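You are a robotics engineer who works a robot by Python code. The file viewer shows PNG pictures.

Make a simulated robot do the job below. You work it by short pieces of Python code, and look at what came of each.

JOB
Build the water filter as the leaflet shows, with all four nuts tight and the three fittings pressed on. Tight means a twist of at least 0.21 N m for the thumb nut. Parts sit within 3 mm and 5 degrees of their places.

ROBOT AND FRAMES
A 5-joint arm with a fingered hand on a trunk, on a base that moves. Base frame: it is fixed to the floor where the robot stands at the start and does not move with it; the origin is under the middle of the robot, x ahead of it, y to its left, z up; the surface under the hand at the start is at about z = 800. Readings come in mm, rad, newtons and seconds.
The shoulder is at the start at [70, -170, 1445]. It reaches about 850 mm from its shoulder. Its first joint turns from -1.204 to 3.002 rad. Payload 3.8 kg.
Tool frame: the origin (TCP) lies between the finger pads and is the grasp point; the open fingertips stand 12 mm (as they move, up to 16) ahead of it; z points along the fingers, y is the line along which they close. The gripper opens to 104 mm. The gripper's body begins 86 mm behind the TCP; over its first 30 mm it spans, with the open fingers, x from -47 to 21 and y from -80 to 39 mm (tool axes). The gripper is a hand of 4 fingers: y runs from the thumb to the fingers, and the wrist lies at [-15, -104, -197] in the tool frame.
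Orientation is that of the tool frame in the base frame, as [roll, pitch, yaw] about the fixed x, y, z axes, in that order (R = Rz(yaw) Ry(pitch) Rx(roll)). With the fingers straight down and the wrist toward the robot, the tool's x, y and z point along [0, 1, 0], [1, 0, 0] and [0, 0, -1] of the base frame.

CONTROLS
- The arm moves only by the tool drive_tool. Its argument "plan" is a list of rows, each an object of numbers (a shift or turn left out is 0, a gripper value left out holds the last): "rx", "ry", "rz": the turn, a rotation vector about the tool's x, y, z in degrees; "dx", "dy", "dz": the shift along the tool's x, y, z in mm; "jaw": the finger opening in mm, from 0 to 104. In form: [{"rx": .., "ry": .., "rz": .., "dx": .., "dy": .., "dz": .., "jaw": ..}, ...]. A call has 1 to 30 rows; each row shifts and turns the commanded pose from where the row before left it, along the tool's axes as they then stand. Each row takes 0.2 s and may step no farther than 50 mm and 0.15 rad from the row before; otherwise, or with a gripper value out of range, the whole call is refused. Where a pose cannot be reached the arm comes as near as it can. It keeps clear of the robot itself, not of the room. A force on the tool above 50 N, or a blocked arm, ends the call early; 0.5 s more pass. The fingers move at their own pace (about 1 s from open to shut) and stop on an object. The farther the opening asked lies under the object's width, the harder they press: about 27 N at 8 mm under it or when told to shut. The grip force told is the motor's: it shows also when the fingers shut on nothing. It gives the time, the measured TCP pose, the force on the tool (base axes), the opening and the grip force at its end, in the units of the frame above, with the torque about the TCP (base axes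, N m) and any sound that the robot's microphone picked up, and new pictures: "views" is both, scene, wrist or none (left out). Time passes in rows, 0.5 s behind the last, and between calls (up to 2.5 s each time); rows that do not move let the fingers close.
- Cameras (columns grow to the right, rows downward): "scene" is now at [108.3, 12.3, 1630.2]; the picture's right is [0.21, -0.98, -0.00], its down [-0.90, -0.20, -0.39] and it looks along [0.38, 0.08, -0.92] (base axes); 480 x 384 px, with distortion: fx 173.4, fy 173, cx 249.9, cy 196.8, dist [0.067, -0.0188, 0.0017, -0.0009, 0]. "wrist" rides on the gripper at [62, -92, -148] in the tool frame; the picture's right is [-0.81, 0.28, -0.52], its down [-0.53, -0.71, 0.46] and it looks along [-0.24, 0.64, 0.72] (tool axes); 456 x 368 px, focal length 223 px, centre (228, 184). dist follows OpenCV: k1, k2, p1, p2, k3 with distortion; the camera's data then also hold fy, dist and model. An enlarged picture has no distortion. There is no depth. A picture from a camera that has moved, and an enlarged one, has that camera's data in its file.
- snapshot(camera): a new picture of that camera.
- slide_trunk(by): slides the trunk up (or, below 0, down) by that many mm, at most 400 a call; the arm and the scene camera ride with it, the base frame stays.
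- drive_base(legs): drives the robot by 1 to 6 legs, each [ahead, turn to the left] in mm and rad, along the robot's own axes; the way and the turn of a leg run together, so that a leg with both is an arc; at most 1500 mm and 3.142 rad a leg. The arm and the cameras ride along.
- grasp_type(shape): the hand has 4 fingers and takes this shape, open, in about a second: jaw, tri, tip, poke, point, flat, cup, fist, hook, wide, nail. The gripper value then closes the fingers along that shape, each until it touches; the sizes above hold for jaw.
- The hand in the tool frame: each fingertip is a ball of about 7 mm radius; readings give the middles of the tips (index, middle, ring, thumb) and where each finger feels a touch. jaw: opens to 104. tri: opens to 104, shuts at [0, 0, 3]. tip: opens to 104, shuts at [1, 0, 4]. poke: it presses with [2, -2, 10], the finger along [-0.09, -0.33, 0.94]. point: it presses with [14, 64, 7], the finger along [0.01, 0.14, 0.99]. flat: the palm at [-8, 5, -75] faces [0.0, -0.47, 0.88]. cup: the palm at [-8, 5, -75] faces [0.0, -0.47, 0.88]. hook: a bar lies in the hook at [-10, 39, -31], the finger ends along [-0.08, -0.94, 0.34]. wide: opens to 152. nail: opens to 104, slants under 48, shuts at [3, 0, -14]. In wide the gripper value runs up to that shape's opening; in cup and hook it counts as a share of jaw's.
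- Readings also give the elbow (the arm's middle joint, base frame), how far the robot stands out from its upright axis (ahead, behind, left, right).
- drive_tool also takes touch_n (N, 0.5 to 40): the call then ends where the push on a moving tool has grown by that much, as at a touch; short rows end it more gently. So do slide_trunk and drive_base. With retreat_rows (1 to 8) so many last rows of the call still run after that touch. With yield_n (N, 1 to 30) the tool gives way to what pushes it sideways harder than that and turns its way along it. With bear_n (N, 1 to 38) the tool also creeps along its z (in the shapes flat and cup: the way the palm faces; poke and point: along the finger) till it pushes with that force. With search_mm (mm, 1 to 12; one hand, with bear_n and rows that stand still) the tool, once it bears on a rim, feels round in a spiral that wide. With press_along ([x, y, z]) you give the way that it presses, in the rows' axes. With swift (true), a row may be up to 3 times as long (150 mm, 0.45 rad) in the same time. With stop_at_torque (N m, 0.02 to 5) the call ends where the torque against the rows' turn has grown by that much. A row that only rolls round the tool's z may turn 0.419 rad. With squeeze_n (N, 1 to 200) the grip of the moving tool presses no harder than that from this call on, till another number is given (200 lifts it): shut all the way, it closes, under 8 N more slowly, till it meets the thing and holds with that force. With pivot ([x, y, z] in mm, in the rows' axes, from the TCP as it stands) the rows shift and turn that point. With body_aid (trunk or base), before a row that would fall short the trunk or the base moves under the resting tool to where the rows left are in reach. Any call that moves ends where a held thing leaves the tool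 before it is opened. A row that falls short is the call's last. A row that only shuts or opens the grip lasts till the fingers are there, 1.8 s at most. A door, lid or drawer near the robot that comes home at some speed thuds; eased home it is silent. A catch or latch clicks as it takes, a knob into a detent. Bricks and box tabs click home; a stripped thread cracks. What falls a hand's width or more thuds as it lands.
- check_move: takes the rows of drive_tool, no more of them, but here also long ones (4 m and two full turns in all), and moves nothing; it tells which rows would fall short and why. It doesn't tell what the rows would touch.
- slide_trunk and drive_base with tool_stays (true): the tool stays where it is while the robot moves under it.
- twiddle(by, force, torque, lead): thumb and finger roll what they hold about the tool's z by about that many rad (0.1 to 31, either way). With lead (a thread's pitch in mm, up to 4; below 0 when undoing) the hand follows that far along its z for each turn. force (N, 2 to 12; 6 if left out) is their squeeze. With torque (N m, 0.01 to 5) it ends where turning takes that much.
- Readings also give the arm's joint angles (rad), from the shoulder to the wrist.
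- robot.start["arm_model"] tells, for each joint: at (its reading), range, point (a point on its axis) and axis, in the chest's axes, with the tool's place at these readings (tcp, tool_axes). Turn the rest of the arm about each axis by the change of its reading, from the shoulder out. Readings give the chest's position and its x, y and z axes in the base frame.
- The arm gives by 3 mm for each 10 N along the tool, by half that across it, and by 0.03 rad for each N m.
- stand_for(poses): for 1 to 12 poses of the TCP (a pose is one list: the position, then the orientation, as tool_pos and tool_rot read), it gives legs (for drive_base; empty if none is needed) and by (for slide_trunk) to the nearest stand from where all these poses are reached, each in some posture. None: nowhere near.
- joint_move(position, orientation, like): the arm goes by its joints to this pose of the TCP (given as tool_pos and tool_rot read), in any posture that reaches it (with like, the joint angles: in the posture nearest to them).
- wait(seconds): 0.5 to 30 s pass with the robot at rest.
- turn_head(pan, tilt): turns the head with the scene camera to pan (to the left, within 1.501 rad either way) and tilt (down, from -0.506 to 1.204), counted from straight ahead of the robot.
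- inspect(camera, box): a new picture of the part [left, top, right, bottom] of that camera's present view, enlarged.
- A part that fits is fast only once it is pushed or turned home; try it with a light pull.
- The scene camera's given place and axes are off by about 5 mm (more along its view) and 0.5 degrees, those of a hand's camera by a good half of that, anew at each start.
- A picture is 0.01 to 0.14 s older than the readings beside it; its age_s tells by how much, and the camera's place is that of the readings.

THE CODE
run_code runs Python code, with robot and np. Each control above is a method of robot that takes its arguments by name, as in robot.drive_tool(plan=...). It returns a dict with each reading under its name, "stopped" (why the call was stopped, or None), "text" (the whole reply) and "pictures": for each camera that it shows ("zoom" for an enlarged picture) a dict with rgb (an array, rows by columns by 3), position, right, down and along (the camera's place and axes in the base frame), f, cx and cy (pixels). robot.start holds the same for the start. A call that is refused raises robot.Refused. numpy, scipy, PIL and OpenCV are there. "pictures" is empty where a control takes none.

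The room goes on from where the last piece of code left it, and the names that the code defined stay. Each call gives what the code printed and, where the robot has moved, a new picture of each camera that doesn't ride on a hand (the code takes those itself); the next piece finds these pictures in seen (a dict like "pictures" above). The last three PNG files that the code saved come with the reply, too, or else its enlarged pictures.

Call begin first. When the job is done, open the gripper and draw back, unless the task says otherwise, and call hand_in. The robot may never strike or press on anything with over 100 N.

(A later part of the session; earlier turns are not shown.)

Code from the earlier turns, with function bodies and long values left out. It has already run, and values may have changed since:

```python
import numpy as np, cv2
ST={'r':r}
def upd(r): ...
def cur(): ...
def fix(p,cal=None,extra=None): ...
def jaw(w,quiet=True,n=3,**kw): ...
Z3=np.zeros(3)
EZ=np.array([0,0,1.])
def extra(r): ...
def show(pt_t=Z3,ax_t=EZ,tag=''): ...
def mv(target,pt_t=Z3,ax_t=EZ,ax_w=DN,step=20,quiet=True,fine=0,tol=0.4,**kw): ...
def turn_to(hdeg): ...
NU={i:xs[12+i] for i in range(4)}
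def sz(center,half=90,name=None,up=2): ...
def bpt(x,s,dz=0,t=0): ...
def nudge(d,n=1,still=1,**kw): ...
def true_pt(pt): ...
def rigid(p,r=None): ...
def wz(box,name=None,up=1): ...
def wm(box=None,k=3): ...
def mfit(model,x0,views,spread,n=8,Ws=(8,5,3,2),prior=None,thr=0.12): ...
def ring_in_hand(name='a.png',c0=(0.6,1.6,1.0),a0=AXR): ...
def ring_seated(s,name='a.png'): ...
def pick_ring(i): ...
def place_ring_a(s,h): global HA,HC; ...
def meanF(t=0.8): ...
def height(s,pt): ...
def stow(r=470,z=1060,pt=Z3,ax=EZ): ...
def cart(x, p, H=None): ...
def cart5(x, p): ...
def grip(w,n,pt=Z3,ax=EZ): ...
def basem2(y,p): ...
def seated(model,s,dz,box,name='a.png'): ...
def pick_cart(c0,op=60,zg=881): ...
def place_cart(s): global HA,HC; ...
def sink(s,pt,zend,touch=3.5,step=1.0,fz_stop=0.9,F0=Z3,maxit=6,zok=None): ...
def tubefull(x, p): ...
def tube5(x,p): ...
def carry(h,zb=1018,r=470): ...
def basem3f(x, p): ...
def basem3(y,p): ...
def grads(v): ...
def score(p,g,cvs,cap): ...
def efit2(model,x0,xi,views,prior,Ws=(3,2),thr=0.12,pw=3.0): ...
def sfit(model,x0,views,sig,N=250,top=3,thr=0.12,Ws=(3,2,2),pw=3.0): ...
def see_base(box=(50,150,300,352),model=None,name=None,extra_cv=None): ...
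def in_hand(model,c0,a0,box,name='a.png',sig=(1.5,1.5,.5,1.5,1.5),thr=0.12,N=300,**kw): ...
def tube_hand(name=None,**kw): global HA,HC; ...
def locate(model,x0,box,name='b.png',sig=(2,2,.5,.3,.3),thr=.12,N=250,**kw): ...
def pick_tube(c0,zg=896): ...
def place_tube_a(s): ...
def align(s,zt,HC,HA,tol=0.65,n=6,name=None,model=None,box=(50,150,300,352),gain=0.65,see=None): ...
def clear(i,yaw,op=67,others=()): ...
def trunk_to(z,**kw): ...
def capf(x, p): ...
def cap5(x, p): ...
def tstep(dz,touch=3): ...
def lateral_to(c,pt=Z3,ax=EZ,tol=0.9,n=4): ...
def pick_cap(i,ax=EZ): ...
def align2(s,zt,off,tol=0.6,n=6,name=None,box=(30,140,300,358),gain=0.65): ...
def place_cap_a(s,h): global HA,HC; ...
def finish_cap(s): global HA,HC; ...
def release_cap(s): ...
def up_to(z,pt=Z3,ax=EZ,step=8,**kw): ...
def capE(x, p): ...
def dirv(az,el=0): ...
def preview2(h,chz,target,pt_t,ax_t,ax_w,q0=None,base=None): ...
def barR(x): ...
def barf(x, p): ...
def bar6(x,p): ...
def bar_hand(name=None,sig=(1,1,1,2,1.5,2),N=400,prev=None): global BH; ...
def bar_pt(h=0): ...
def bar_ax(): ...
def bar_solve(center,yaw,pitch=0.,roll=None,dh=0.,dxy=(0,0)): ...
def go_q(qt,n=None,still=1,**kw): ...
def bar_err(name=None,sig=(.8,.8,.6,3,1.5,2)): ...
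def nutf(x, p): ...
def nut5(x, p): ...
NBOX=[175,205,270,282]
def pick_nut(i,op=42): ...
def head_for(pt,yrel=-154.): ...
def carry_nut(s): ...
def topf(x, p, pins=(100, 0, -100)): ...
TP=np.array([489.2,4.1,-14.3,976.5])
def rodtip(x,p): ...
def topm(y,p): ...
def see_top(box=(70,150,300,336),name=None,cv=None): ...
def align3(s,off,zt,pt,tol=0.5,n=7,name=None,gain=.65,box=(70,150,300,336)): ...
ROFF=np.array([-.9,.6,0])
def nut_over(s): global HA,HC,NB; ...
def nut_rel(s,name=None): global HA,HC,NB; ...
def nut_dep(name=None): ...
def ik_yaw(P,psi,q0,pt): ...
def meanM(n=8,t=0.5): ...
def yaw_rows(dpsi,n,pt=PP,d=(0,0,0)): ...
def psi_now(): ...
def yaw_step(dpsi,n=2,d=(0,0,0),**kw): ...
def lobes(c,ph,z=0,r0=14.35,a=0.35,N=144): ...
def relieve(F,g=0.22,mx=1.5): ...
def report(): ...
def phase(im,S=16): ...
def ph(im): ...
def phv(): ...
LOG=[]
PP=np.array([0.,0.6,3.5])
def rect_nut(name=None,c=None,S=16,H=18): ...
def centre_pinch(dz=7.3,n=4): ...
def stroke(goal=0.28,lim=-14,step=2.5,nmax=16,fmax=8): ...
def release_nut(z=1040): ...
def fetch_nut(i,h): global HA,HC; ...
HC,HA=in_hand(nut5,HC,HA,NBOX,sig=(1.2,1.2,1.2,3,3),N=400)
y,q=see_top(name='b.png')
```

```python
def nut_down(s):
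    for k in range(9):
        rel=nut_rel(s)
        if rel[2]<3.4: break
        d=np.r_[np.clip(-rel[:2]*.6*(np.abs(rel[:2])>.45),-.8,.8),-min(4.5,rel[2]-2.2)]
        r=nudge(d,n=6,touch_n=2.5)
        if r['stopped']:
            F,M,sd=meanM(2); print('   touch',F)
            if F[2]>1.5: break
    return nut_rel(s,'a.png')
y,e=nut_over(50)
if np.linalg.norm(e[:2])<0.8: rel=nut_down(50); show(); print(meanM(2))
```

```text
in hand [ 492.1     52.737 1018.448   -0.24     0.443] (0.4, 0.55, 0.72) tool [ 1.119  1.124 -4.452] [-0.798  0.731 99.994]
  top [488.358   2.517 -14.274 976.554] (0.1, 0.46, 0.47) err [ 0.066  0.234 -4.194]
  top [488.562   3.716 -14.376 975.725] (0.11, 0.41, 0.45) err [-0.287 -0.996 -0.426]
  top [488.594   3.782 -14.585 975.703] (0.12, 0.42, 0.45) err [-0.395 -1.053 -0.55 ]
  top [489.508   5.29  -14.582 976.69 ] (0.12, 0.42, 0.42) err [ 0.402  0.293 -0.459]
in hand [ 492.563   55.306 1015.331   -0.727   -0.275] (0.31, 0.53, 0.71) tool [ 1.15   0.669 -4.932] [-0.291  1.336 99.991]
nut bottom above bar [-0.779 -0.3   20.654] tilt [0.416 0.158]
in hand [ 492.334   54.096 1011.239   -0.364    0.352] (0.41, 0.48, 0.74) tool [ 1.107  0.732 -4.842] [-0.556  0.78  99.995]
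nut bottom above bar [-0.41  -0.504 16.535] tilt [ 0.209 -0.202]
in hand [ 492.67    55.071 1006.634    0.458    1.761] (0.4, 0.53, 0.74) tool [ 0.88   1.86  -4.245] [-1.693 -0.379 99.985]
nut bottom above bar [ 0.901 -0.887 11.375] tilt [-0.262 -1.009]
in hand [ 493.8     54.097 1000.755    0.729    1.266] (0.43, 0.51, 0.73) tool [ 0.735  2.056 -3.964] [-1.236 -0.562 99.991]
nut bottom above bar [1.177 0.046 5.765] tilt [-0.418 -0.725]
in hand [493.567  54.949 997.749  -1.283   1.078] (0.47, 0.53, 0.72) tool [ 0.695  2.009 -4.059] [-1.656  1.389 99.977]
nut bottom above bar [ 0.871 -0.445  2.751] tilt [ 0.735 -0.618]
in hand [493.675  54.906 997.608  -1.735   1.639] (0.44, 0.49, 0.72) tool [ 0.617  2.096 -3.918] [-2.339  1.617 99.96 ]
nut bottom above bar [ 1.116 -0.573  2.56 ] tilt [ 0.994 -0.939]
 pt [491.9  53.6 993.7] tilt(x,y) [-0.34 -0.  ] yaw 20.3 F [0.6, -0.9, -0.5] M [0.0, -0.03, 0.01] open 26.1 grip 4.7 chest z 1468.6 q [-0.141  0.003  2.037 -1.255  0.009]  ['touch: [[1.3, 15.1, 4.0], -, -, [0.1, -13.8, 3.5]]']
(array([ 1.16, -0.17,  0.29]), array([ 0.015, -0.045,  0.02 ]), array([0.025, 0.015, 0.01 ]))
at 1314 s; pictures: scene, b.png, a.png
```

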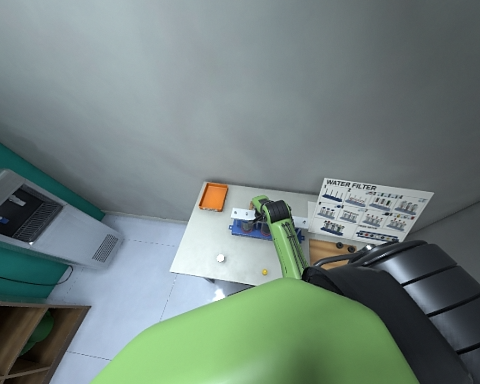

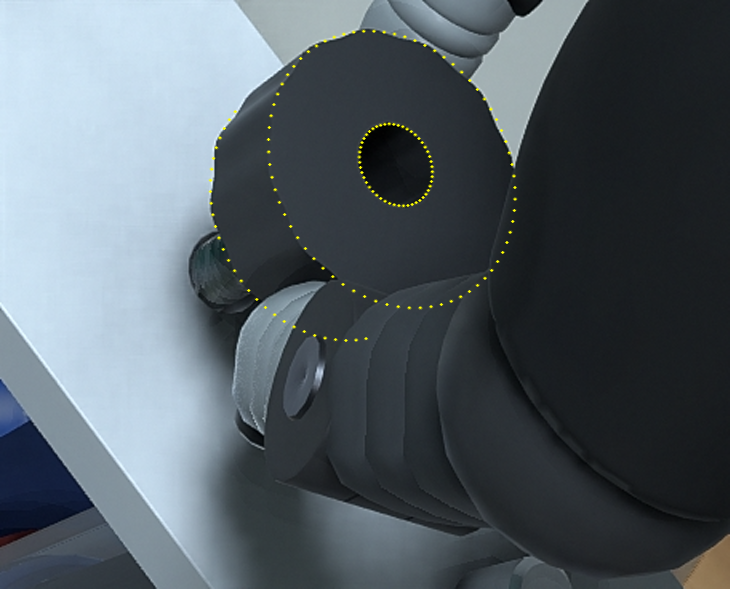

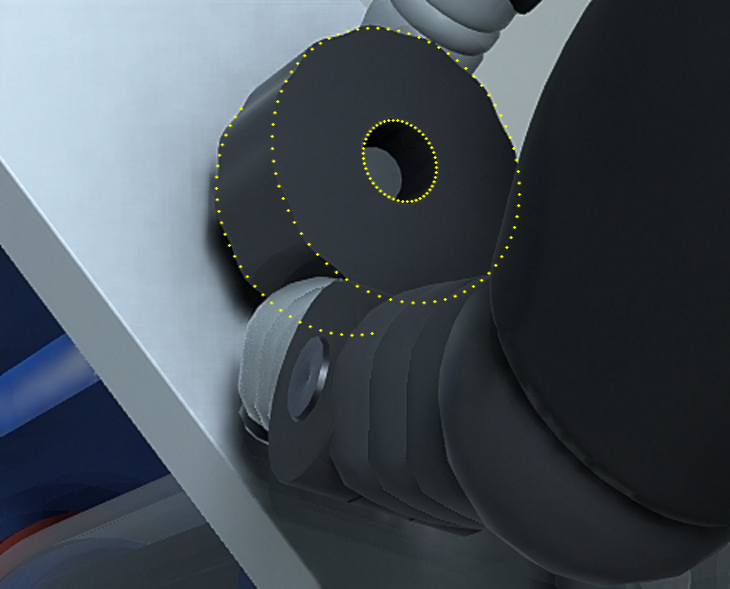

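```python
def run_down(s):
    p,R=cur(); d=R@np.r_[(HC[:2]-[0,0.7])*.7,0.6]; nudge(d,n=2); 
    r=upd(robot.twiddle(by=6.28,force=6,torque=0.12,lead=1.25)); show(); rel=nut_rel(s,'a.png')
    if r['stopped']: return r
    r=upd(robot.twiddle(by=11,force=8,torque=0.12,lead=1.25)); show(); rel=nut_rel(s,'b.png'); return r
r=run_down(50)
```

```text
pt [491.6  53.8 991.6] tilt(x,y) [-0.47  0.01] yaw 20.1 F [-0.3, 0.1, -0.3] M [-0.01, -0.01, 0.01] open 29.7 grip 0.0 chest z 1468.6 q [-0.14   0.002  2.028 -1.248  0.009]  ['fingers rolled: 6.353', 'strokes: 11']
in hand [492.779  54.374 996.757  -1.246  -0.03 ] (0.47, 0.57, 0.84) tool [ 0.149  1.265 -5.166] [-0.7    1.939 99.979]
nut bottom above bar [ 0.624 -0.137  1.281] tilt [0.714 0.017]
 pt [492.3  53.9 986.5] tilt(x,y) [-0.07  0.28] yaw 20.2 F [0.2, -0.4, 3.7] M [0.04, -0.06, -0.02] open 24.1 grip 9.3 chest z 1468.6 q [-0.141  0.002  2.012 -1.225  0.01 ] STOP the wrist has no room to roll ['mean force: [1.53, -0.06, 3.86]', 'touch: [[0.1, 15.8, 7.0], -, -, [-1.0, -15.3, 3.3]]', 'fingers rolled: 7.313', 'strokes: 11', 'stopped: the wrist has no room to roll']
in hand [492.864  54.211 993.306  -2.49   -0.151] (0.35, 0.48, 0.67) tool [ 0.131  0.641 -6.805] [-1.219  2.328 99.965]
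nut bottom above bar [ 1.302 -0.336 -1.098] tilt [1.426 0.087]
at 1368 s; pictures: scene, a.png, b.png
```

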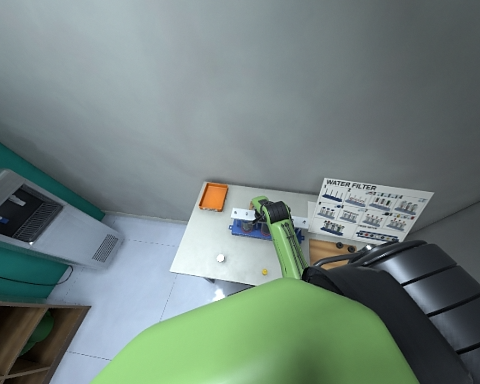

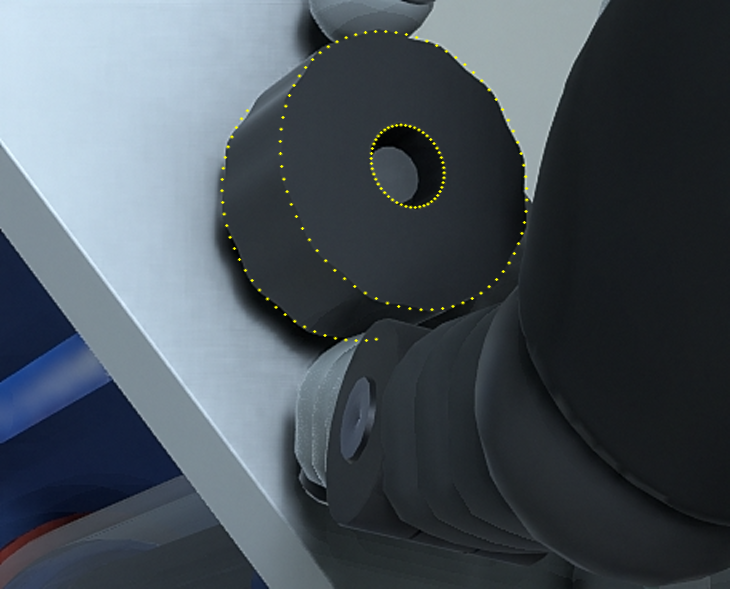

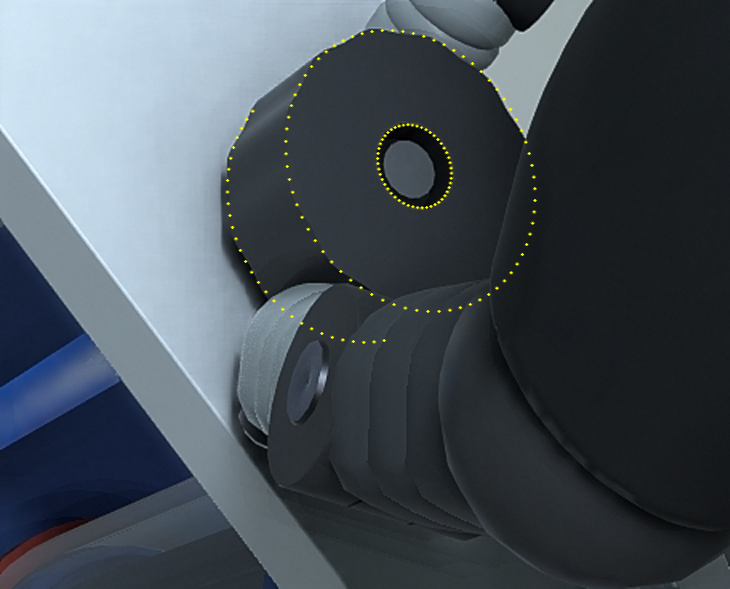

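```python
def hdg(): return np.degrees(ST['r']['robot x, y, heading'][2])
def seat_tri(s):
    jaw(42); x,q=locate(nut5,[*(bpt(TP,s,17.6)+ROFF),0,0],[150,170,280,292],None,sig=(1.5,1.5,.4,.2,.2)); c=x[:3]; assert q[2]>.55
    r=mv(c+[0,0,8],PP,step=5,touch_n=3); assert not r['stopped']
    r=mv(c+[0,0,-6.8],PP,step=4,touch_n=3); assert not r['stopped']
def tight_pass(goal=0.30,N=22,start=13,step=3):
    d=hdg()+start+2-psi_now(); r=yaw_step(d,n=int(abs(d)/3)+1,touch_n=4); assert not r['stopped']; yaw_step(-2,n=1); centre_pinch(dz=7.0)
    grip(0,N); ok=stroke(goal=goal,lim=-23.5,step=step); jaw(42,n=4); im,c=rect_nut('a.png'); print('released',ph(im),ok); return ok
jaw(40,n=4); ST['pt'],ST['ax']=Z3,EZ; nudge((0,0,25),n=5); p,R=cur(); mv([*p[:2],1035],step=10,quiet=False)
upd(robot.grasp_type(shape='tri')); seat_tri(50); ok=tight_pass()
```

```text
pt [ 492.8   53.9 1034. ] tilt(x,y) [0.03 0.01] yaw 20.4 F [0.4, 0.3, 0.5] M [0.0, -0.03, 0.01] open 41.2 grip 0.0 chest z 1468.6 q [-0.103  0.002  2.147 -1.398  0.002]  
located [493.17   54.461 994.155  -0.009   0.002] (0.36, 0.7, 0.88)
  nut [492.415  55.362 994.705] off [-1.39  0.27 -0.74] [(0.3, 0.074, 4.38, 360.0), (0.0, 0.262, 14.52, 351.0)]
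  nut [493.977  54.523 993.274] off [-0.43  0.43  0.23] [(0.0, 0.077, 4.38, 360.0), (29.9, 0.266, 14.52, 350.0)]
grip pt [493.6  54.3 989. ] tilt(x,y) [ 5.13 -7.28] yaw 33.9 F [0.6, -1.3, 0.0] M [0.01, 0.05, 0.05] open 21.7 grip 15.2 chest z 1468.6 q [-0.147 -0.028  2.026 -1.215 -0.298]  ['mean force: [0.39, -0.1, 0.17]', 'touch: [[7.2, 12.4, 3.6], [-7.9, 10.9, 3.1], -, [1.1, -14.7, 2.6]]']
psi 31.1 off [0.  0.4 7.6] F [ 0.93 -3.14  0.75] M [ 0.015 -0.02   0.038] Mz 0.041 tips x [ 9.  -9.6 -0.5] grip 22.0 phase 0.0 29.9
psi 28.1 off [-0.2  0.8  7.9] F [ 1.03 -2.75  0.62] M [ 0.01  -0.032  0.125] Mz 0.127 tips x [ 9. -8.  0.] grip 21.7 phase 0.1 0.1
psi 25.2 off [-0.3 -0.1  8.3] F [0.17 0.21 0.07] M [-0.028 -0.03   0.05 ] Mz 0.050 tips x [ 9.6 -8.   2.4] grip 22.1 phase 30.0 0.1
psi 21.8 off [-0.4  0.2  8.5] F [-1.65  4.63 -0.11] M [-0.028 -0.045 -0.022] Mz -0.024 tips x [10.5 -8.   0.9] grip 22.1 phase 0.3 29.9
psi 18.9 off [-0.3 -0.2  8.7] F [-1.33  4.35 -0.06] M [-0.018 -0.05   0.05 ] Mz 0.049 tips x [ 9.1 -8.   0.3] grip 22.0 phase 29.9 30.0
psi 15.9 off [-0.1 -0.5  8.7] F [-1.1   2.86 -0.18] M [-0.03  -0.055  0.148] Mz 0.147 tips x [ 9.1 -8.   0. ] grip 22.1 phase 0.3 0.3
psi 13.2 off [-0.2 -0.9  8.6] F [-2.89  2.61  0.11] M [-0.052 -0.038  0.212] Mz 0.213 tips x [ 7.8 -8.   0.7] grip 21.5 phase 1.1 1.0
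psi 10.2 off [ 0.2 -1.2  8.1] F [-0.3   3.2   0.27] M [-0.058 -0.058  0.218] Mz 0.216 tips x [ 7.8 -8.   0.3] grip 22.3 phase 5.8 5.0
psi 7.3 off [ 0.6 -1.3  7.8] F [-1.32  4.62 -0.07] M [-0.032 -0.04   0.205] Mz 0.201 tips x [ 9. -8.  0.] grip 21.6 phase 5.5 5.2
psi 4.1 off [ 0.1 -1.2  8.3] F [-1.03  4.42  0.11] M [-0.053 -0.042  0.25 ] Mz 0.248 tips x [ 9.  -9.1 -0.2] grip 21.8 phase 6.8 6.6
psi 1.3 off [-0.3 -0.9  8.8] F [-0.97  6.02 -0.14] M [-0.03  -0.045  0.248] Mz 0.246 tips x [ 9.  -9.1 -0.2] grip 22.0 phase 9.6 9.4
psi -1.8 off [-0.4 -1.   8.8] F [-1.18  5.87  0.04] M [-0.068 -0.053  0.242] Mz 0.241 tips x [ 9.  -9.1 -0.2] grip 21.7 phase 12.1 11.9
released [(11.3, 0.08, 4.36, 360.0), (11.4, 0.264, 14.43, 332.0)] False
at 1421 s; pictures: scene, a.png
```

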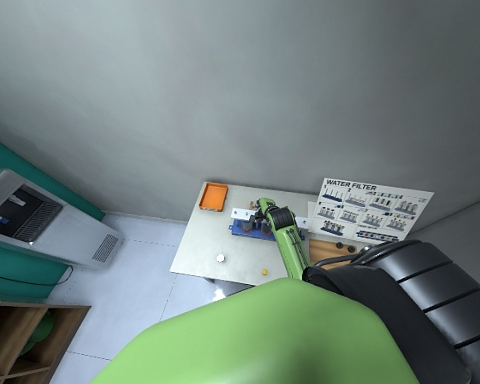

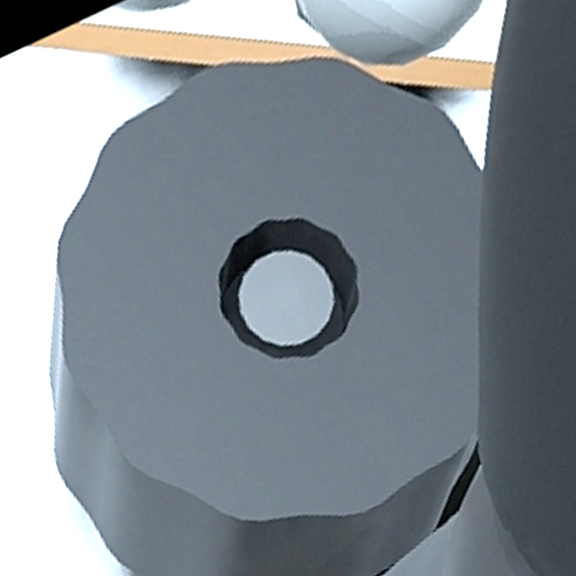

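```python
ok=tight_pass(goal=0.30,start=4)
```

```text
nut [492.562  54.053 994.416] off [-0.16  2.54  0.91] [(11.3, 0.074, 4.36, 360.0), (11.5, 0.262, 14.46, 352.0)]
  nut [492.387  54.339 995.51 ] off [-0.53  0.01  1.3 ] [(11.6, 0.074, 4.36, 360.0), (11.4, 0.262, 14.43, 326.0)]
  nut [493.224  55.537 994.606] off [-0.39  0.2   0.4 ] [(11.3, 0.074, 4.35, 360.0), (11.3, 0.266, 14.42, 335.0)]
grip pt [493.4  54.8 990.4] tilt(x,y) [ 1.13 -1.88] yaw 24.1 F [-1.7, -1.7, 0.5] M [-0.01, 0.04, 0.01] open 19.5 grip 21.7 chest z 1469.8 q [-0.143 -0.007  2.028 -1.236 -0.077]  ['mean force: [-0.9, -0.58, 0.13]', 'touch: [[5.5, 12.9, 4.1], [-7.8, 12.6, 3.3], -, [0.1, -13.8, 3.3]]']
psi 21.2 off [0.7 0.  7.2] F [-1.82 -2.38 -0.03] M [-0.042  0.027  0.138] Mz 0.141 tips x [ 8.6 -8.6 -0.6] grip 22.0 phase 11.9 12.1
psi 18.4 off [0.2 0.4 7.5] F [-2.16 -2.15 -0.14] M [-0.055  0.032  0.2  ] Mz 0.200 tips x [ 8.9 -9.1  0.2] grip 21.8 phase 11.9 12.1
psi 14.8 off [ 0.4 -1.8  7.5] F [-3.65  4.37 -0.01] M [-0.02  -0.012  0.11 ] Mz 0.111 tips x [ 9.4 -8.2  2.7] grip 22.2 phase 12.1 12.2
psi 11.7 off [ 0.1 -1.8  7.8] F [-4.72  8.25  0.06] M [-0.015 -0.005  0.003] Mz 0.004 tips x [ 9.4 -7.5  0.8] grip 22.1 phase 11.6 11.5
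side load / stop
released [(11.7, 0.074, 4.35, 360.0), (11.4, 0.263, 14.42, 329.0)] False
at 1441 s; pictures: scene, a.png
```

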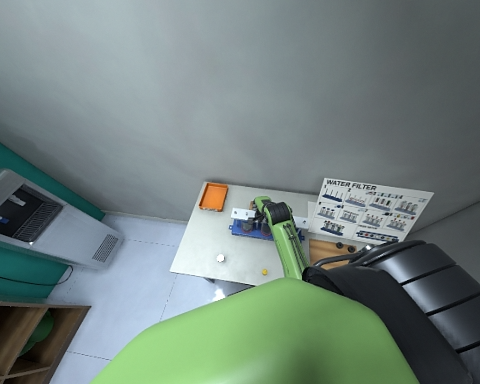

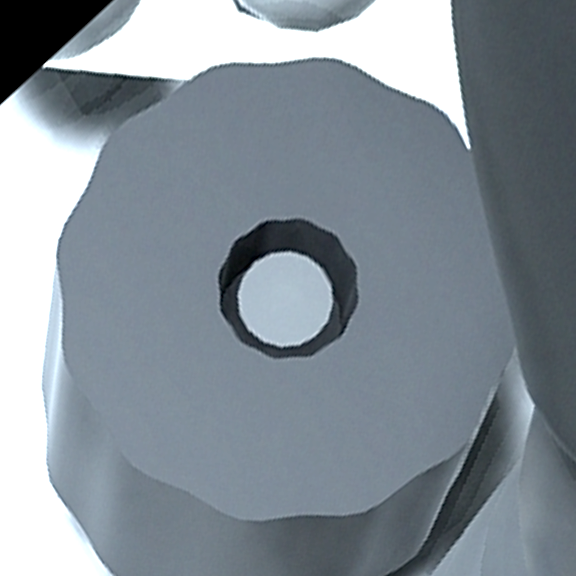

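```python
def level_lift(z=1035):
    d=ST.get('psi0',hdg())-psi_now(); yaw_step(d,n=int(abs(d)/3)+1,d=(0,0,3))
    ST['pt'],ST['ax']=Z3,EZ; nudge((0,0,25),n=5); p,R=cur(); mv([*p[:2],z],step=10,quiet=False)
def stroke(goal=0.28,lim=-14,step=2.5,nmax=16,fmax=9,nw=4):
    h=ST['psi0']; d=np.zeros(3)
    for k in range(nmax):
        if psi_now()-h-step<lim: return False
        r=yaw_step(-step,d=d); ex=[l for l in extra(r) if not l.startswith(('touch','mean force'))]
        if ex: print(ex)
        F,M,sd=meanM(nw); im,c=rect_nut(); o=ph(im); p,R=cur(); e=c-(p+R@PP); r=ST['r']
        Mz=M[2]+np.cross((p-c)/1000,F)[2]; tp=np.array(r['fingertips'])
        print(f"psi {psi_now()-h:.1f} off {e.round(1)} F {F} M {M} Mz {Mz:.3f} tips x {tp[[0,1,3],0]} grip {r['grasp_force']} phase {o[0] and o[0][0]} {o[1] and o[1][0]}"); LOG.append((Mz,o))
        if np.linalg.norm(F)>fmax or np.linalg.norm(e[:2])>3.2 or r['stopped']: print('side load / stop'); return False
        if Mz>=goal: return True
        d=np.r_[np.clip(e[:2]*.4*(np.abs(e[:2])>1.0),-.8,.8),0]
    return False
def tight_pass(goal=0.30,N=22,start=10,step=3):
    d=ST['psi0']+start+2-psi_now(); r=yaw_step(d,n=int(abs(d)/3)+1,touch_n=4); assert not r['stopped']; yaw_step(-2,n=1); centre_pinch(dz=7.0)
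    grip(0,N); ok=stroke(goal=goal,lim=-22,step=step); jaw(42,n=4); im,c=rect_nut('a.png'); print('released',ph(im),ok); return ok
def go_tight(s):
    turn_to(head_for(bpt(TP,s),-182)); mv(bpt(TP,s,58)+ROFF,step=10); seat_tri(s); ST['psi0']=psi_now(); show(PP)
level_lift(); go_tight(50); ok=tight_pass()
```

```text
pt [ 493.3   53.1 1034.9] tilt(x,y) [-0.05 -0.14] yaw 20.6 F [0.3, 0.2, 0.2] M [-0.03, 0.0, -0.02] open 43.1 grip 0.0 chest z 1469.1 q [-0.103  0.002  2.152 -1.401  0.   ]  
located [492.457  54.408 994.072  -0.003   0.012] (0.31, 0.73, 0.86)
 pt [492.5  53.  987.9] tilt(x,y) [-0.16  0.01] yaw 19.3 F [-0.2, 0.2, 0.0] M [0.02, -0.02, -0.02] open 43.1 grip 0.0 chest z 1468.4 q [-0.178  0.079  2.058 -1.239  0.127]  
  nut [491.354  55.162 992.783] off [0.23 0.2  0.36] [(11.1, 0.076, 4.36, 360.0), (11.5, 0.263, 14.47, 337.0)]
grip pt [490.1  55.1 988.7] tilt(x,y) [ 3.28 -5.57] yaw 29.2 F [-0.2, -0.3, -0.6] M [-0.01, 0.03, 0.04] open 20.3 grip 22.4 chest z 1468.4 q [-0.18   0.056  2.059 -1.225 -0.094]  ['mean force: [-0.22, -0.08, 0.08]', 'touch: [[5.7, 12.7, 4.4], [-7.2, 11.9, 3.5], -, [-0.5, -13.9, 2.3]]']
psi 7.2 off [ 0.2 -0.3  8. ] F [-2.   -1.71  0.33] M [-0.025 -0.005  0.098] Mz 0.100 tips x [ 7.5 -9.2 -1.4] grip 22.0 phase 11.5 11.5
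psi 4.1 off [ 0.4 -0.6  7.6] F [-1.13 -2.9   0.07] M [-0.022  0.005  0.197] Mz 0.201 tips x [ 9.2 -8.9 -0.8] grip 21.9 phase 12.2 12.2
psi 1.3 off [ 0.4 -0.6  8.3] F [ 0.14 -3.19 -0.03] M [-0.032 -0.012  0.25 ] Mz 0.253 tips x [  9.2 -10.7  -0.5] grip 21.8 phase 14.7 14.8
psi -1.4 off [ 0.5 -0.8  7.8] F [-0.86 -3.63  0.06] M [-0.06  -0.03   0.278] Mz 0.282 tips x [  9.2 -10.7  -0.5] grip 21.6 phase 17.5 17.6
psi -5.0 off [-0.4 -1.6  8.4] F [ 0.24 -0.6   0.07] M [-0.058 -0.02   0.15 ] Mz 0.150 tips x [ 7.8 -8.5  6.5] grip 22.2 phase 20.0 20.1
psi -8.4 off [ 0.1 -2.5  8. ] F [-4.08  9.83  0.13] M [-0.025 -0.025 -0.078] Mz -0.076 tips x [ 8.8 -9.   3.2] grip 22.0 phase 19.4 19.6
side load / stop
released [(19.4, 0.078, 4.34, 360.0), (19.3, 0.263, 14.37, 334.0)] False
at 1475 s; pictures: scene, a.png
```

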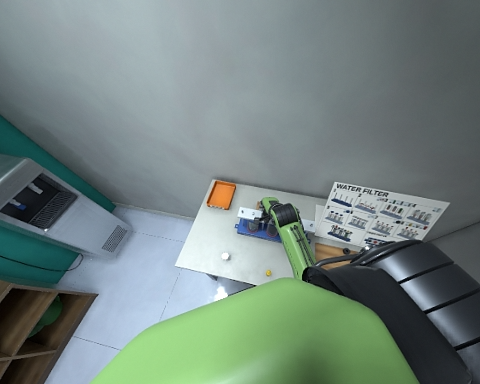

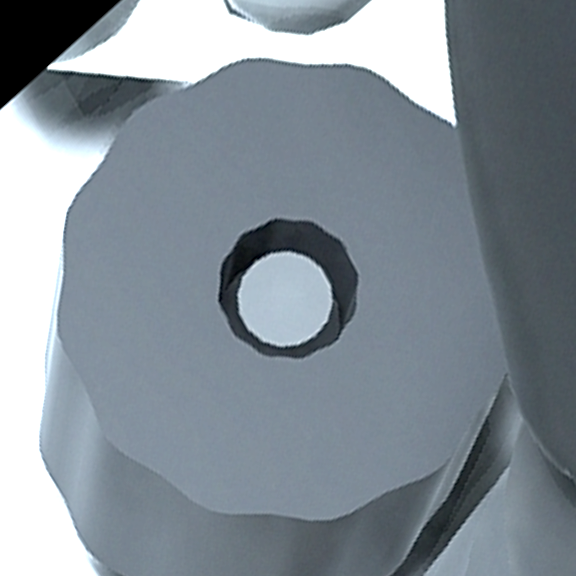

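```python
level_lift(1040)
upd(robot.grasp_type(shape='tip')); jaw(42); stow(440,1045)
turn_to(-29); r=mv([*NU[2][:2],1040],step=12); trunk_to(1420); r=mv([*NU[2][:2],930],step=8,quiet=False,touch_n=4)
z=wz([0,0,456,368],'a.png',1.8); p=sz([480,-380,850],160,'b.png',2)
pz=fix(z); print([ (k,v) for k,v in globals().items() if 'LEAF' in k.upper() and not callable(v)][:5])
```

```text
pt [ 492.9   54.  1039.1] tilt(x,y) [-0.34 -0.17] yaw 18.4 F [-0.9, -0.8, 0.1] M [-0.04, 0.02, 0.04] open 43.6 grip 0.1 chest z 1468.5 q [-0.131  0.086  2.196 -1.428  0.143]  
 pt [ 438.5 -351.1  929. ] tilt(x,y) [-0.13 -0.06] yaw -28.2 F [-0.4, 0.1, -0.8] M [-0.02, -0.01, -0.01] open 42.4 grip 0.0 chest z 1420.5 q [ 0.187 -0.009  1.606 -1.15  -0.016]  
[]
at 1491 s; pictures: scene, a.png, b.png
```

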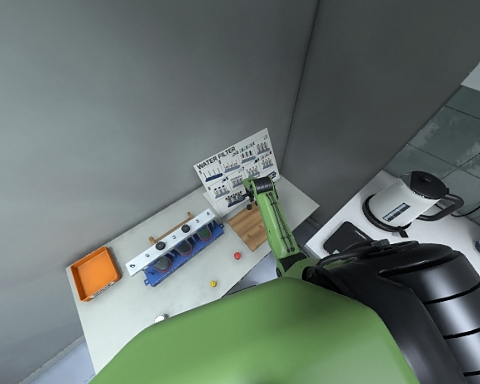

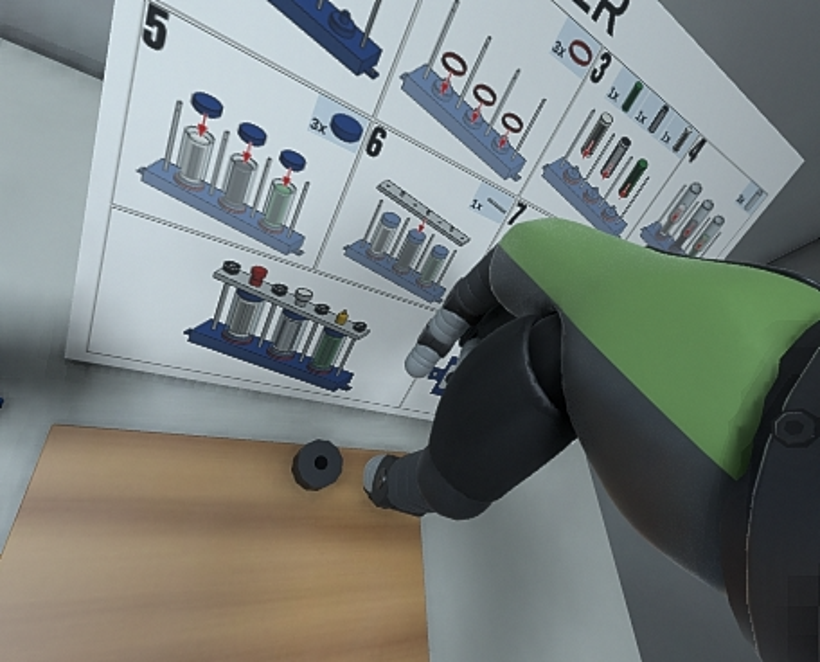

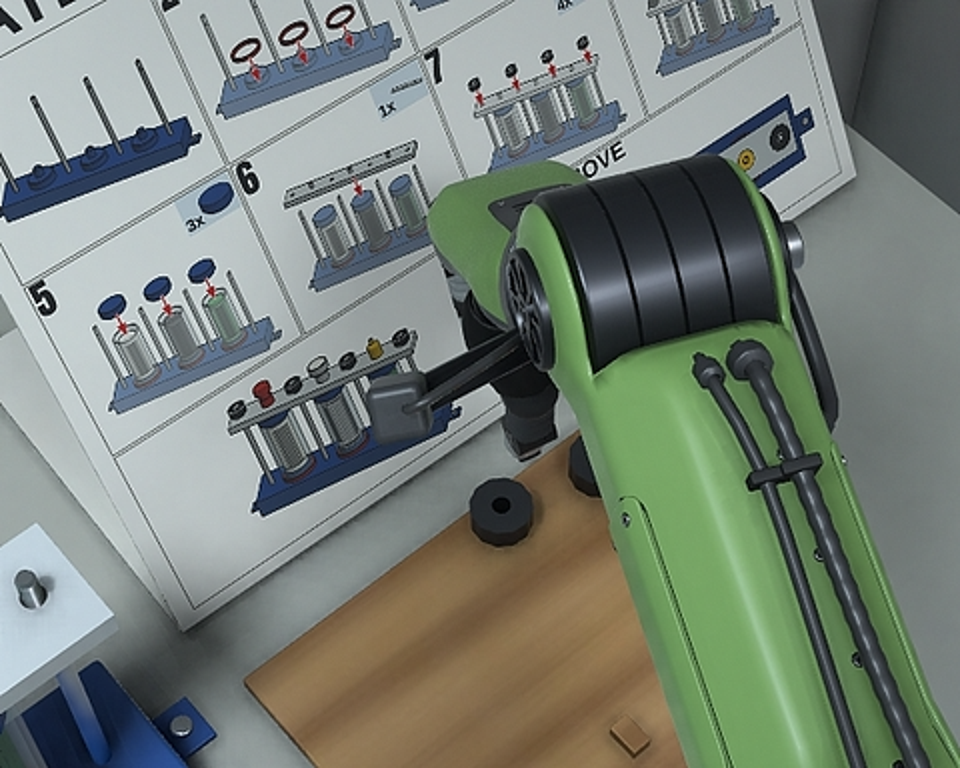

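```python
def ray(pv,u):
    d=pv['along']+pv['right']*(u[0]-pv['cx'])/pv['f']+pv['down']*(u[1]-pv['cy'])/pv.get('fy',pv['f']); return np.array(pv['position']),d/np.linalg.norm(d)
def tri2(a,ua,b,ub):
    o1,d1=ray(a,ua);o2,d2=ray(b,ub); t=np.linalg.lstsq(np.c_[d1,-d2],o2-o1,rcond=None)[0]; P1=o1+t[0]*d1;P2=o2+t[1]*d2; return (P1+P2)/2,np.linalg.norm(P1-P2)
A=fix(z);B=fix(p)
for ua,ub in [((375,143),(248,178)),((155,27),(42,300)),((65,358),(185,631)),((258,273),(262,390)),((318,272),(304,335))]:
    print(tri2(A,np.array(ua)/1.8,B,np.array(ub)/2))
```

```text
(array([ 574.385, -339.264,  957.658]), np.float64(2.6145866181060127))
(array([ 586.327, -239.005,  959.442]), np.float64(0.593276821172525))
(array([ 501.599, -214.908,  813.079]), np.float64(1.5915157036927807))
(array([ 528.445, -297.146,  888.689]), np.float64(1.117359228168132))
(array([ 536.703, -330.286,  889.224]), np.float64(0.5135347397987967))
at 1491 s; pictures: none, as the robot has not moved
```

```python
HC,HA=pick_nut(2); print(ST['r']['fingertips'])
```

```text
located [ 438.84  -350.791  827.096    0.016    0.044] (0.4, 0.67, 0.88)
located [ 439.573 -351.257  827.69     0.035    0.11 ] (0.48, 0.68, 0.95)
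  off [  1.194  -0.28  -13.107]
located [ 438.534 -351.13   828.032    0.034    0.204] (0.42, 0.62, 0.93)
  off [ -0.544   0.647 -12.065]
located [ 438.443 -351.003  828.343   -0.003    0.275] (0.3, 0.61, 0.92)
  off [ -0.636   0.674 -11.754]
 pt [ 438.3 -348.6  823.8] tilt(x,y) [0.37 0.13] yaw -28.3 F [0.0, 0.1, -0.8] M [0.0, -0.05, 0.0] open 42.4 grip 0.0 chest z 1420.5 q [ 0.199 -0.009  1.216 -0.766 -0.01 ]  
grip pt [ 438.3 -349.   824.1] tilt(x,y) [0.31 0.03] yaw -28.4 F [0.6, -1.0, 0.3] M [0.01, -0.03, 0.01] open 27.7 grip 9.3 chest z 1420.5 q [ 0.201 -0.009  1.218 -0.768 -0.01 ]  ['mean force: [0.03, 0.07, 0.04]', 'touch: [[-0.4, 14.8, 3.4], -, -, [-0.6, -13.1, 3.0]]']
 pt [ 437.9 -350.5  855.2] tilt(x,y) [0.31 0.03] yaw -28.4 F [0.5, -0.4, 0.0] M [0.0, 0.01, -0.03] open 27.7 grip 8.8 chest z 1420.5 q [ 0.182 -0.009  1.351 -0.881 -0.01 ]  ['touch: [[-0.3, 15.3, 3.1], -, -, [-0.4, -11.7, 3.1]]']
in hand [ 438.741 -352.439  859.007    1.116    0.282] (0.39, 0.47, 0.66) tool [-1.294  1.68  -3.803] [-1.079 -1.307 99.986]
[[1.3, 20.7, 3.5], [-8.5, -2.8, -58.5], [-24.9, -5.0, -65.4], [0.4, -20.0, 3.2]]
at 1506 s; pictures: scene, b.png, a.png
```

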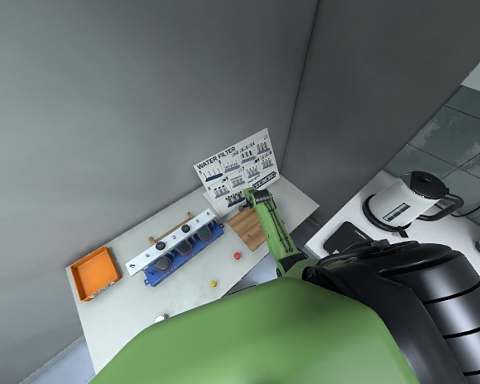

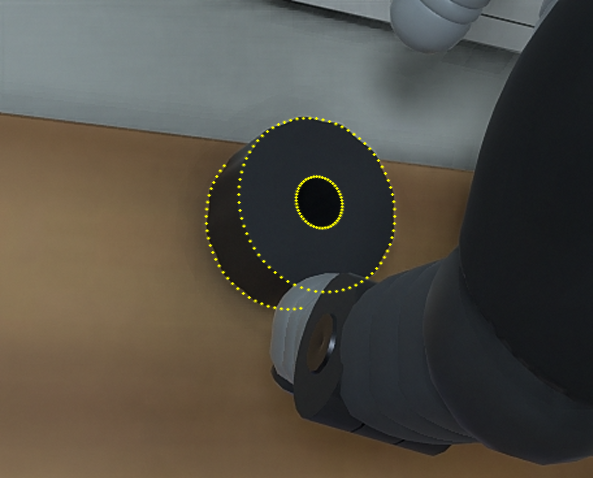

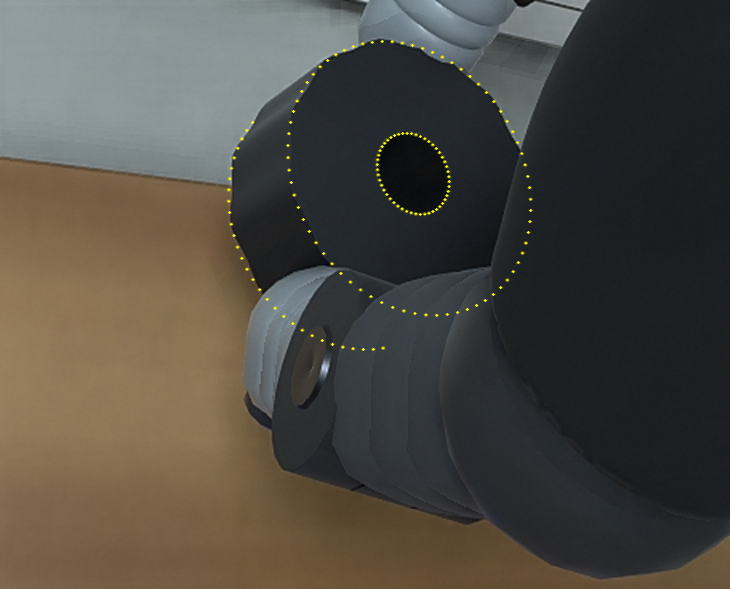

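```python
grip(0,6)
for k in range(2):
    upd(robot.wait(seconds=6)); show(); HC,HA=in_hand(nut5,HC,HA,NBOX,sig=(1.2,1.2,1.2,3,3),N=300)
```

```text
grip pt [ 437.8 -350.7  855.2] tilt(x,y) [0.31 0.03] yaw -28.4 F [0.3, 0.5, 0.0] M [-0.03, -0.02, -0.03] open 26.4 grip 5.9 chest z 1420.5 q [ 0.182 -0.009  1.351 -0.881 -0.01 ]  ['mean force: [-0.01, -0.14, -0.35]', 'touch: [[0.4, 14.9, 4.0], -, -, [-0.7, -13.7, 3.3]]']
 pt [ 437.9 -350.7  855.2] tilt(x,y) [0.31 0.03] yaw -28.4 F [0.2, 0.1, 0.2] M [0.0, 0.02, 0.03] open 28.4 grip 6.4 chest z 1420.5 q [ 0.182 -0.009  1.351 -0.881 -0.01 ]  ['mean force: [0.02, 0.01, -0.11]', 'touch: [[0.0, 15.3, 2.8], -, -, [-1.3, -14.0, 1.6]]']
in hand [ 438.521 -352.593  858.932    1.575    0.026] (0.42, 0.45, 0.69) tool [-1.359  1.464 -3.73 ] [-1.072 -1.832 99.977]
 pt [ 437.9 -350.7  855.2] tilt(x,y) [0.31 0.03] yaw -28.4 F [0.1, 0.7, -0.1] M [0.0, -0.02, -0.01] open 28.4 grip 6.1 chest z 1420.5 q [ 0.182 -0.009  1.351 -0.881 -0.01 ]  ['mean force: [0.02, -0.04, -0.18]', 'touch: [[0.3, 14.6, 3.3], -, -, [-0.6, -14.6, 2.8]]']
in hand [ 438.541 -352.648  858.863    0.586   -0.448] (0.4, 0.48, 0.69) tool [-1.398  1.508 -3.661] [-0.185 -1.188 99.993]
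at 1520 s; pictures: scene, a.png
```

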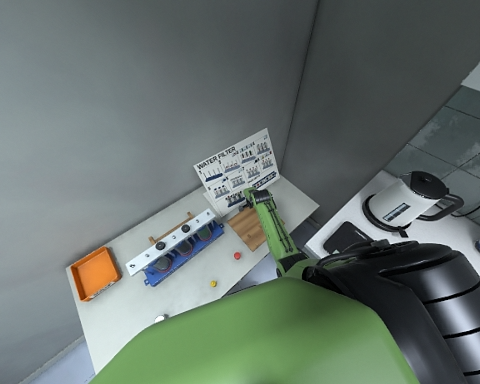

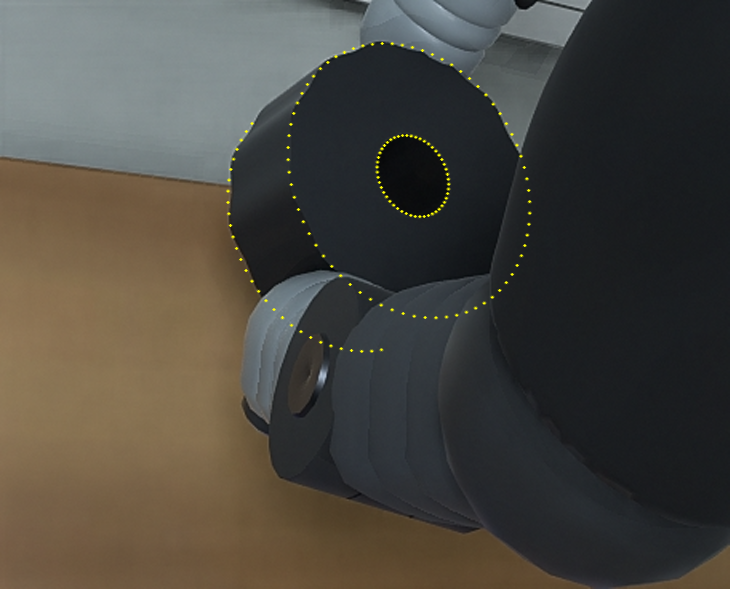

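```python
carry_nut(-150); show(); HC,HA=in_hand(nut5,HC,HA,NBOX,sig=(1.2,1.2,1.2,3,3),N=400)
y,q=see_top(name='b.png'); print(y,q)
```

```text
pt [ 473.3 -143.2 1038.3] tilt(x,y) [-0.25  0.13] yaw -4.1 F [-0.7, 0.0, 0.5] M [0.01, -0.02, 0.0] open 28.4 grip 5.9 chest z 1471.5 q [-0.038 -0.012  2.082 -1.403 -0.016]  ['touch: [[0.1, 15.2, 3.2], -, -, [-1.2, -14.2, 2.1]]']
 pt [ 471.9 -141.7 1034.6] tilt(x,y) [-0.25  0.13] yaw -4.1 F [-0.7, 0.0, 0.5] M [0.01, -0.02, 0.0] open 28.4 grip 5.9 chest z 1471.5 q [-0.038 -0.012  2.082 -1.403 -0.016]  ['touch: [[0.1, 15.2, 3.2], -, -, [-1.2, -14.2, 2.1]]']
in hand [ 473.663 -143.619 1037.756    1.47     0.376] (0.44, 0.45, 0.65) tool [-1.781  1.882 -3.168] [-0.681 -0.98  99.993]
[488.363   4.16  -14.31  975.967] (0.07, 0.34, 0.36)
at 1532 s; pictures: scene, a.png, b.png
```

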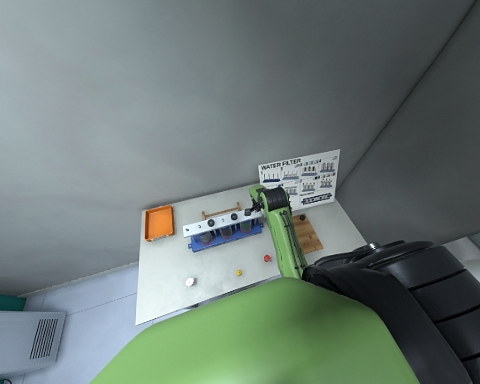

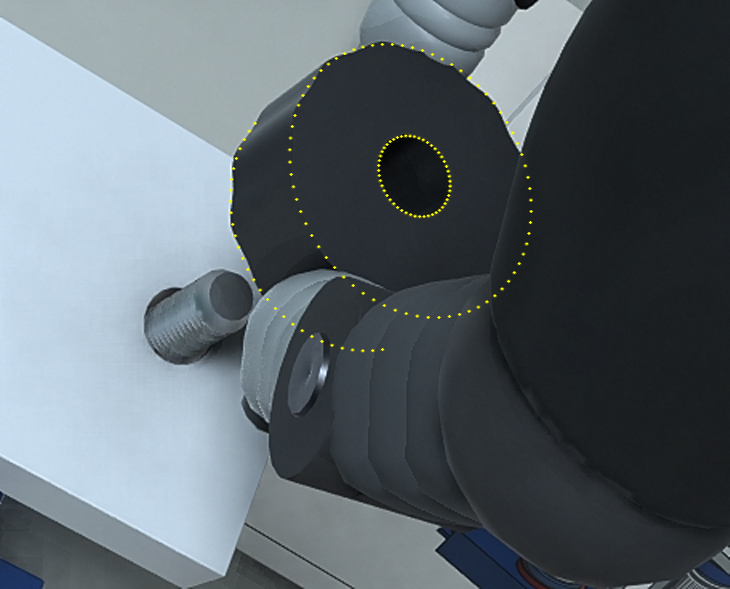

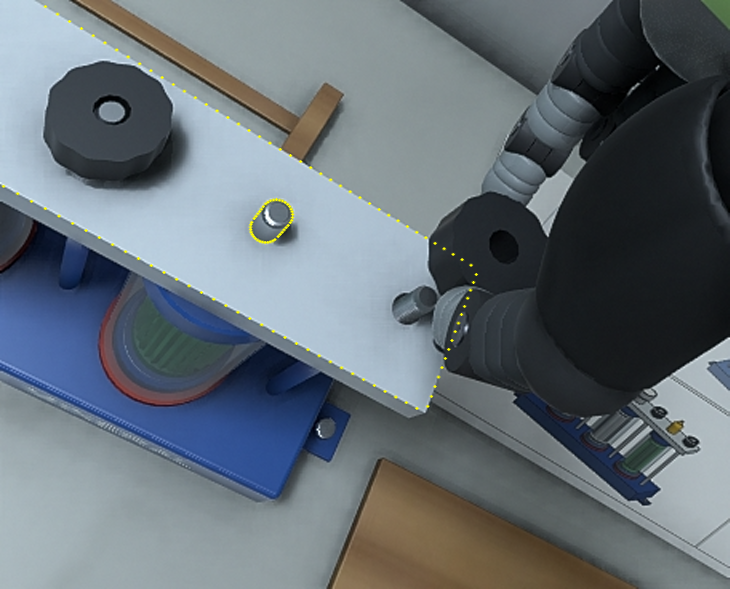

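```python
y,e=nut_over(-150)
if np.linalg.norm(e[:2])<0.8: rel=nut_down(-150); show(); print(meanM(2))
```

```text
in hand [ 474.895 -147.085 1017.783    0.892    0.521] (0.48, 0.49, 0.63) tool [-1.672  1.738 -3.37 ] [-0.286 -1.311 99.991]
  top [489.536   3.055 -14.339 976.537] (0.07, 0.29, 0.3) err [-0.415  1.518 -3.548]
  top [489.056   4.17  -14.38  975.897] (0.1, 0.28, 0.31) err [-1.34   0.206 -2.084]
  top [489.789   4.041 -14.39  976.913] (0.08, 0.31, 0.31) err [ 0.282 -0.137 -0.366]
in hand [ 474.232 -144.393 1015.241    1.573    0.599] (0.37, 0.4, 0.64) tool [-1.585  1.568 -3.634] [-0.712 -1.984 99.978]
nut bottom above bar [-0.571  0.168 20.32 ] tilt [-0.901 -0.343]
in hand [ 473.834 -144.652 1009.623    1.697    0.54 ] (0.49, 0.46, 0.65) tool [-1.635  1.674 -3.515] [-0.662 -2.112 99.976]
nut bottom above bar [ 0.014  0.656 15.376] tilt [-0.972 -0.31 ]
in hand [ 474.032 -144.211 1004.889   -0.834    2.406] (0.36, 0.51, 0.62) tool [-1.945  0.991 -3.185] [-2.338  0.548 99.971]
nut bottom above bar [-0.492 -0.48   9.898] tilt [ 0.478 -1.378]
in hand [ 473.699 -144.952 1000.581    1.265    2.324] (0.34, 0.49, 0.63) tool [-1.753  1.445 -3.174] [-2.409 -1.552 99.959]
nut bottom above bar [-0.247  0.016  5.952] tilt [-0.725 -1.331]
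in hand [ 473.401 -145.54   998.44     1.293    2.53 ] (0.31, 0.46, 0.61) tool [-2.084  0.875 -4.236] [-2.616 -1.564 99.954]
nut bottom above bar [-0.514 -0.352  4.137] tilt [-0.741 -1.449]
in hand [ 474.007 -146.072  998.279    0.439    2.495] (0.27, 0.42, 0.61) tool [-2.302  1.122 -4.667] [-2.42  -1.11  99.965]
nut bottom above bar [-0.35  -0.498  3.857] tilt [-0.251 -1.429]
   touch [ 0.05 -0.04  2.16]
in hand [ 474.018 -145.99   998.334    0.774    2.583] (0.36, 0.45, 0.61) tool [-2.513  1.128 -4.731] [-2.731 -1.145 99.956]
nut bottom above bar [-0.358 -0.466  3.907] tilt [-0.443 -1.48 ]
 pt [ 473.1 -143.4  993.6] tilt(x,y) [0.32 0.03] yaw -4.1 F [-0.3, -0.7, 2.6] M [-0.02, 0.0, 0.02] open 25.9 grip 6.1 chest z 1471.5 q [-0.08  -0.01   1.972 -1.241 -0.017]  ['mean force: [0.02, -0.13, 2.23]', 'touch: [[-0.7, 15.2, 3.8], -, -, [0.1, -14.3, 2.9]]']
(array([0.18, 0.14, 2.14]), array([-0.03 , -0.015,  0.04 ]), array([0.   , 0.015, 0.03 ]))
at 1547 s; pictures: scene, b.png, a.png
```

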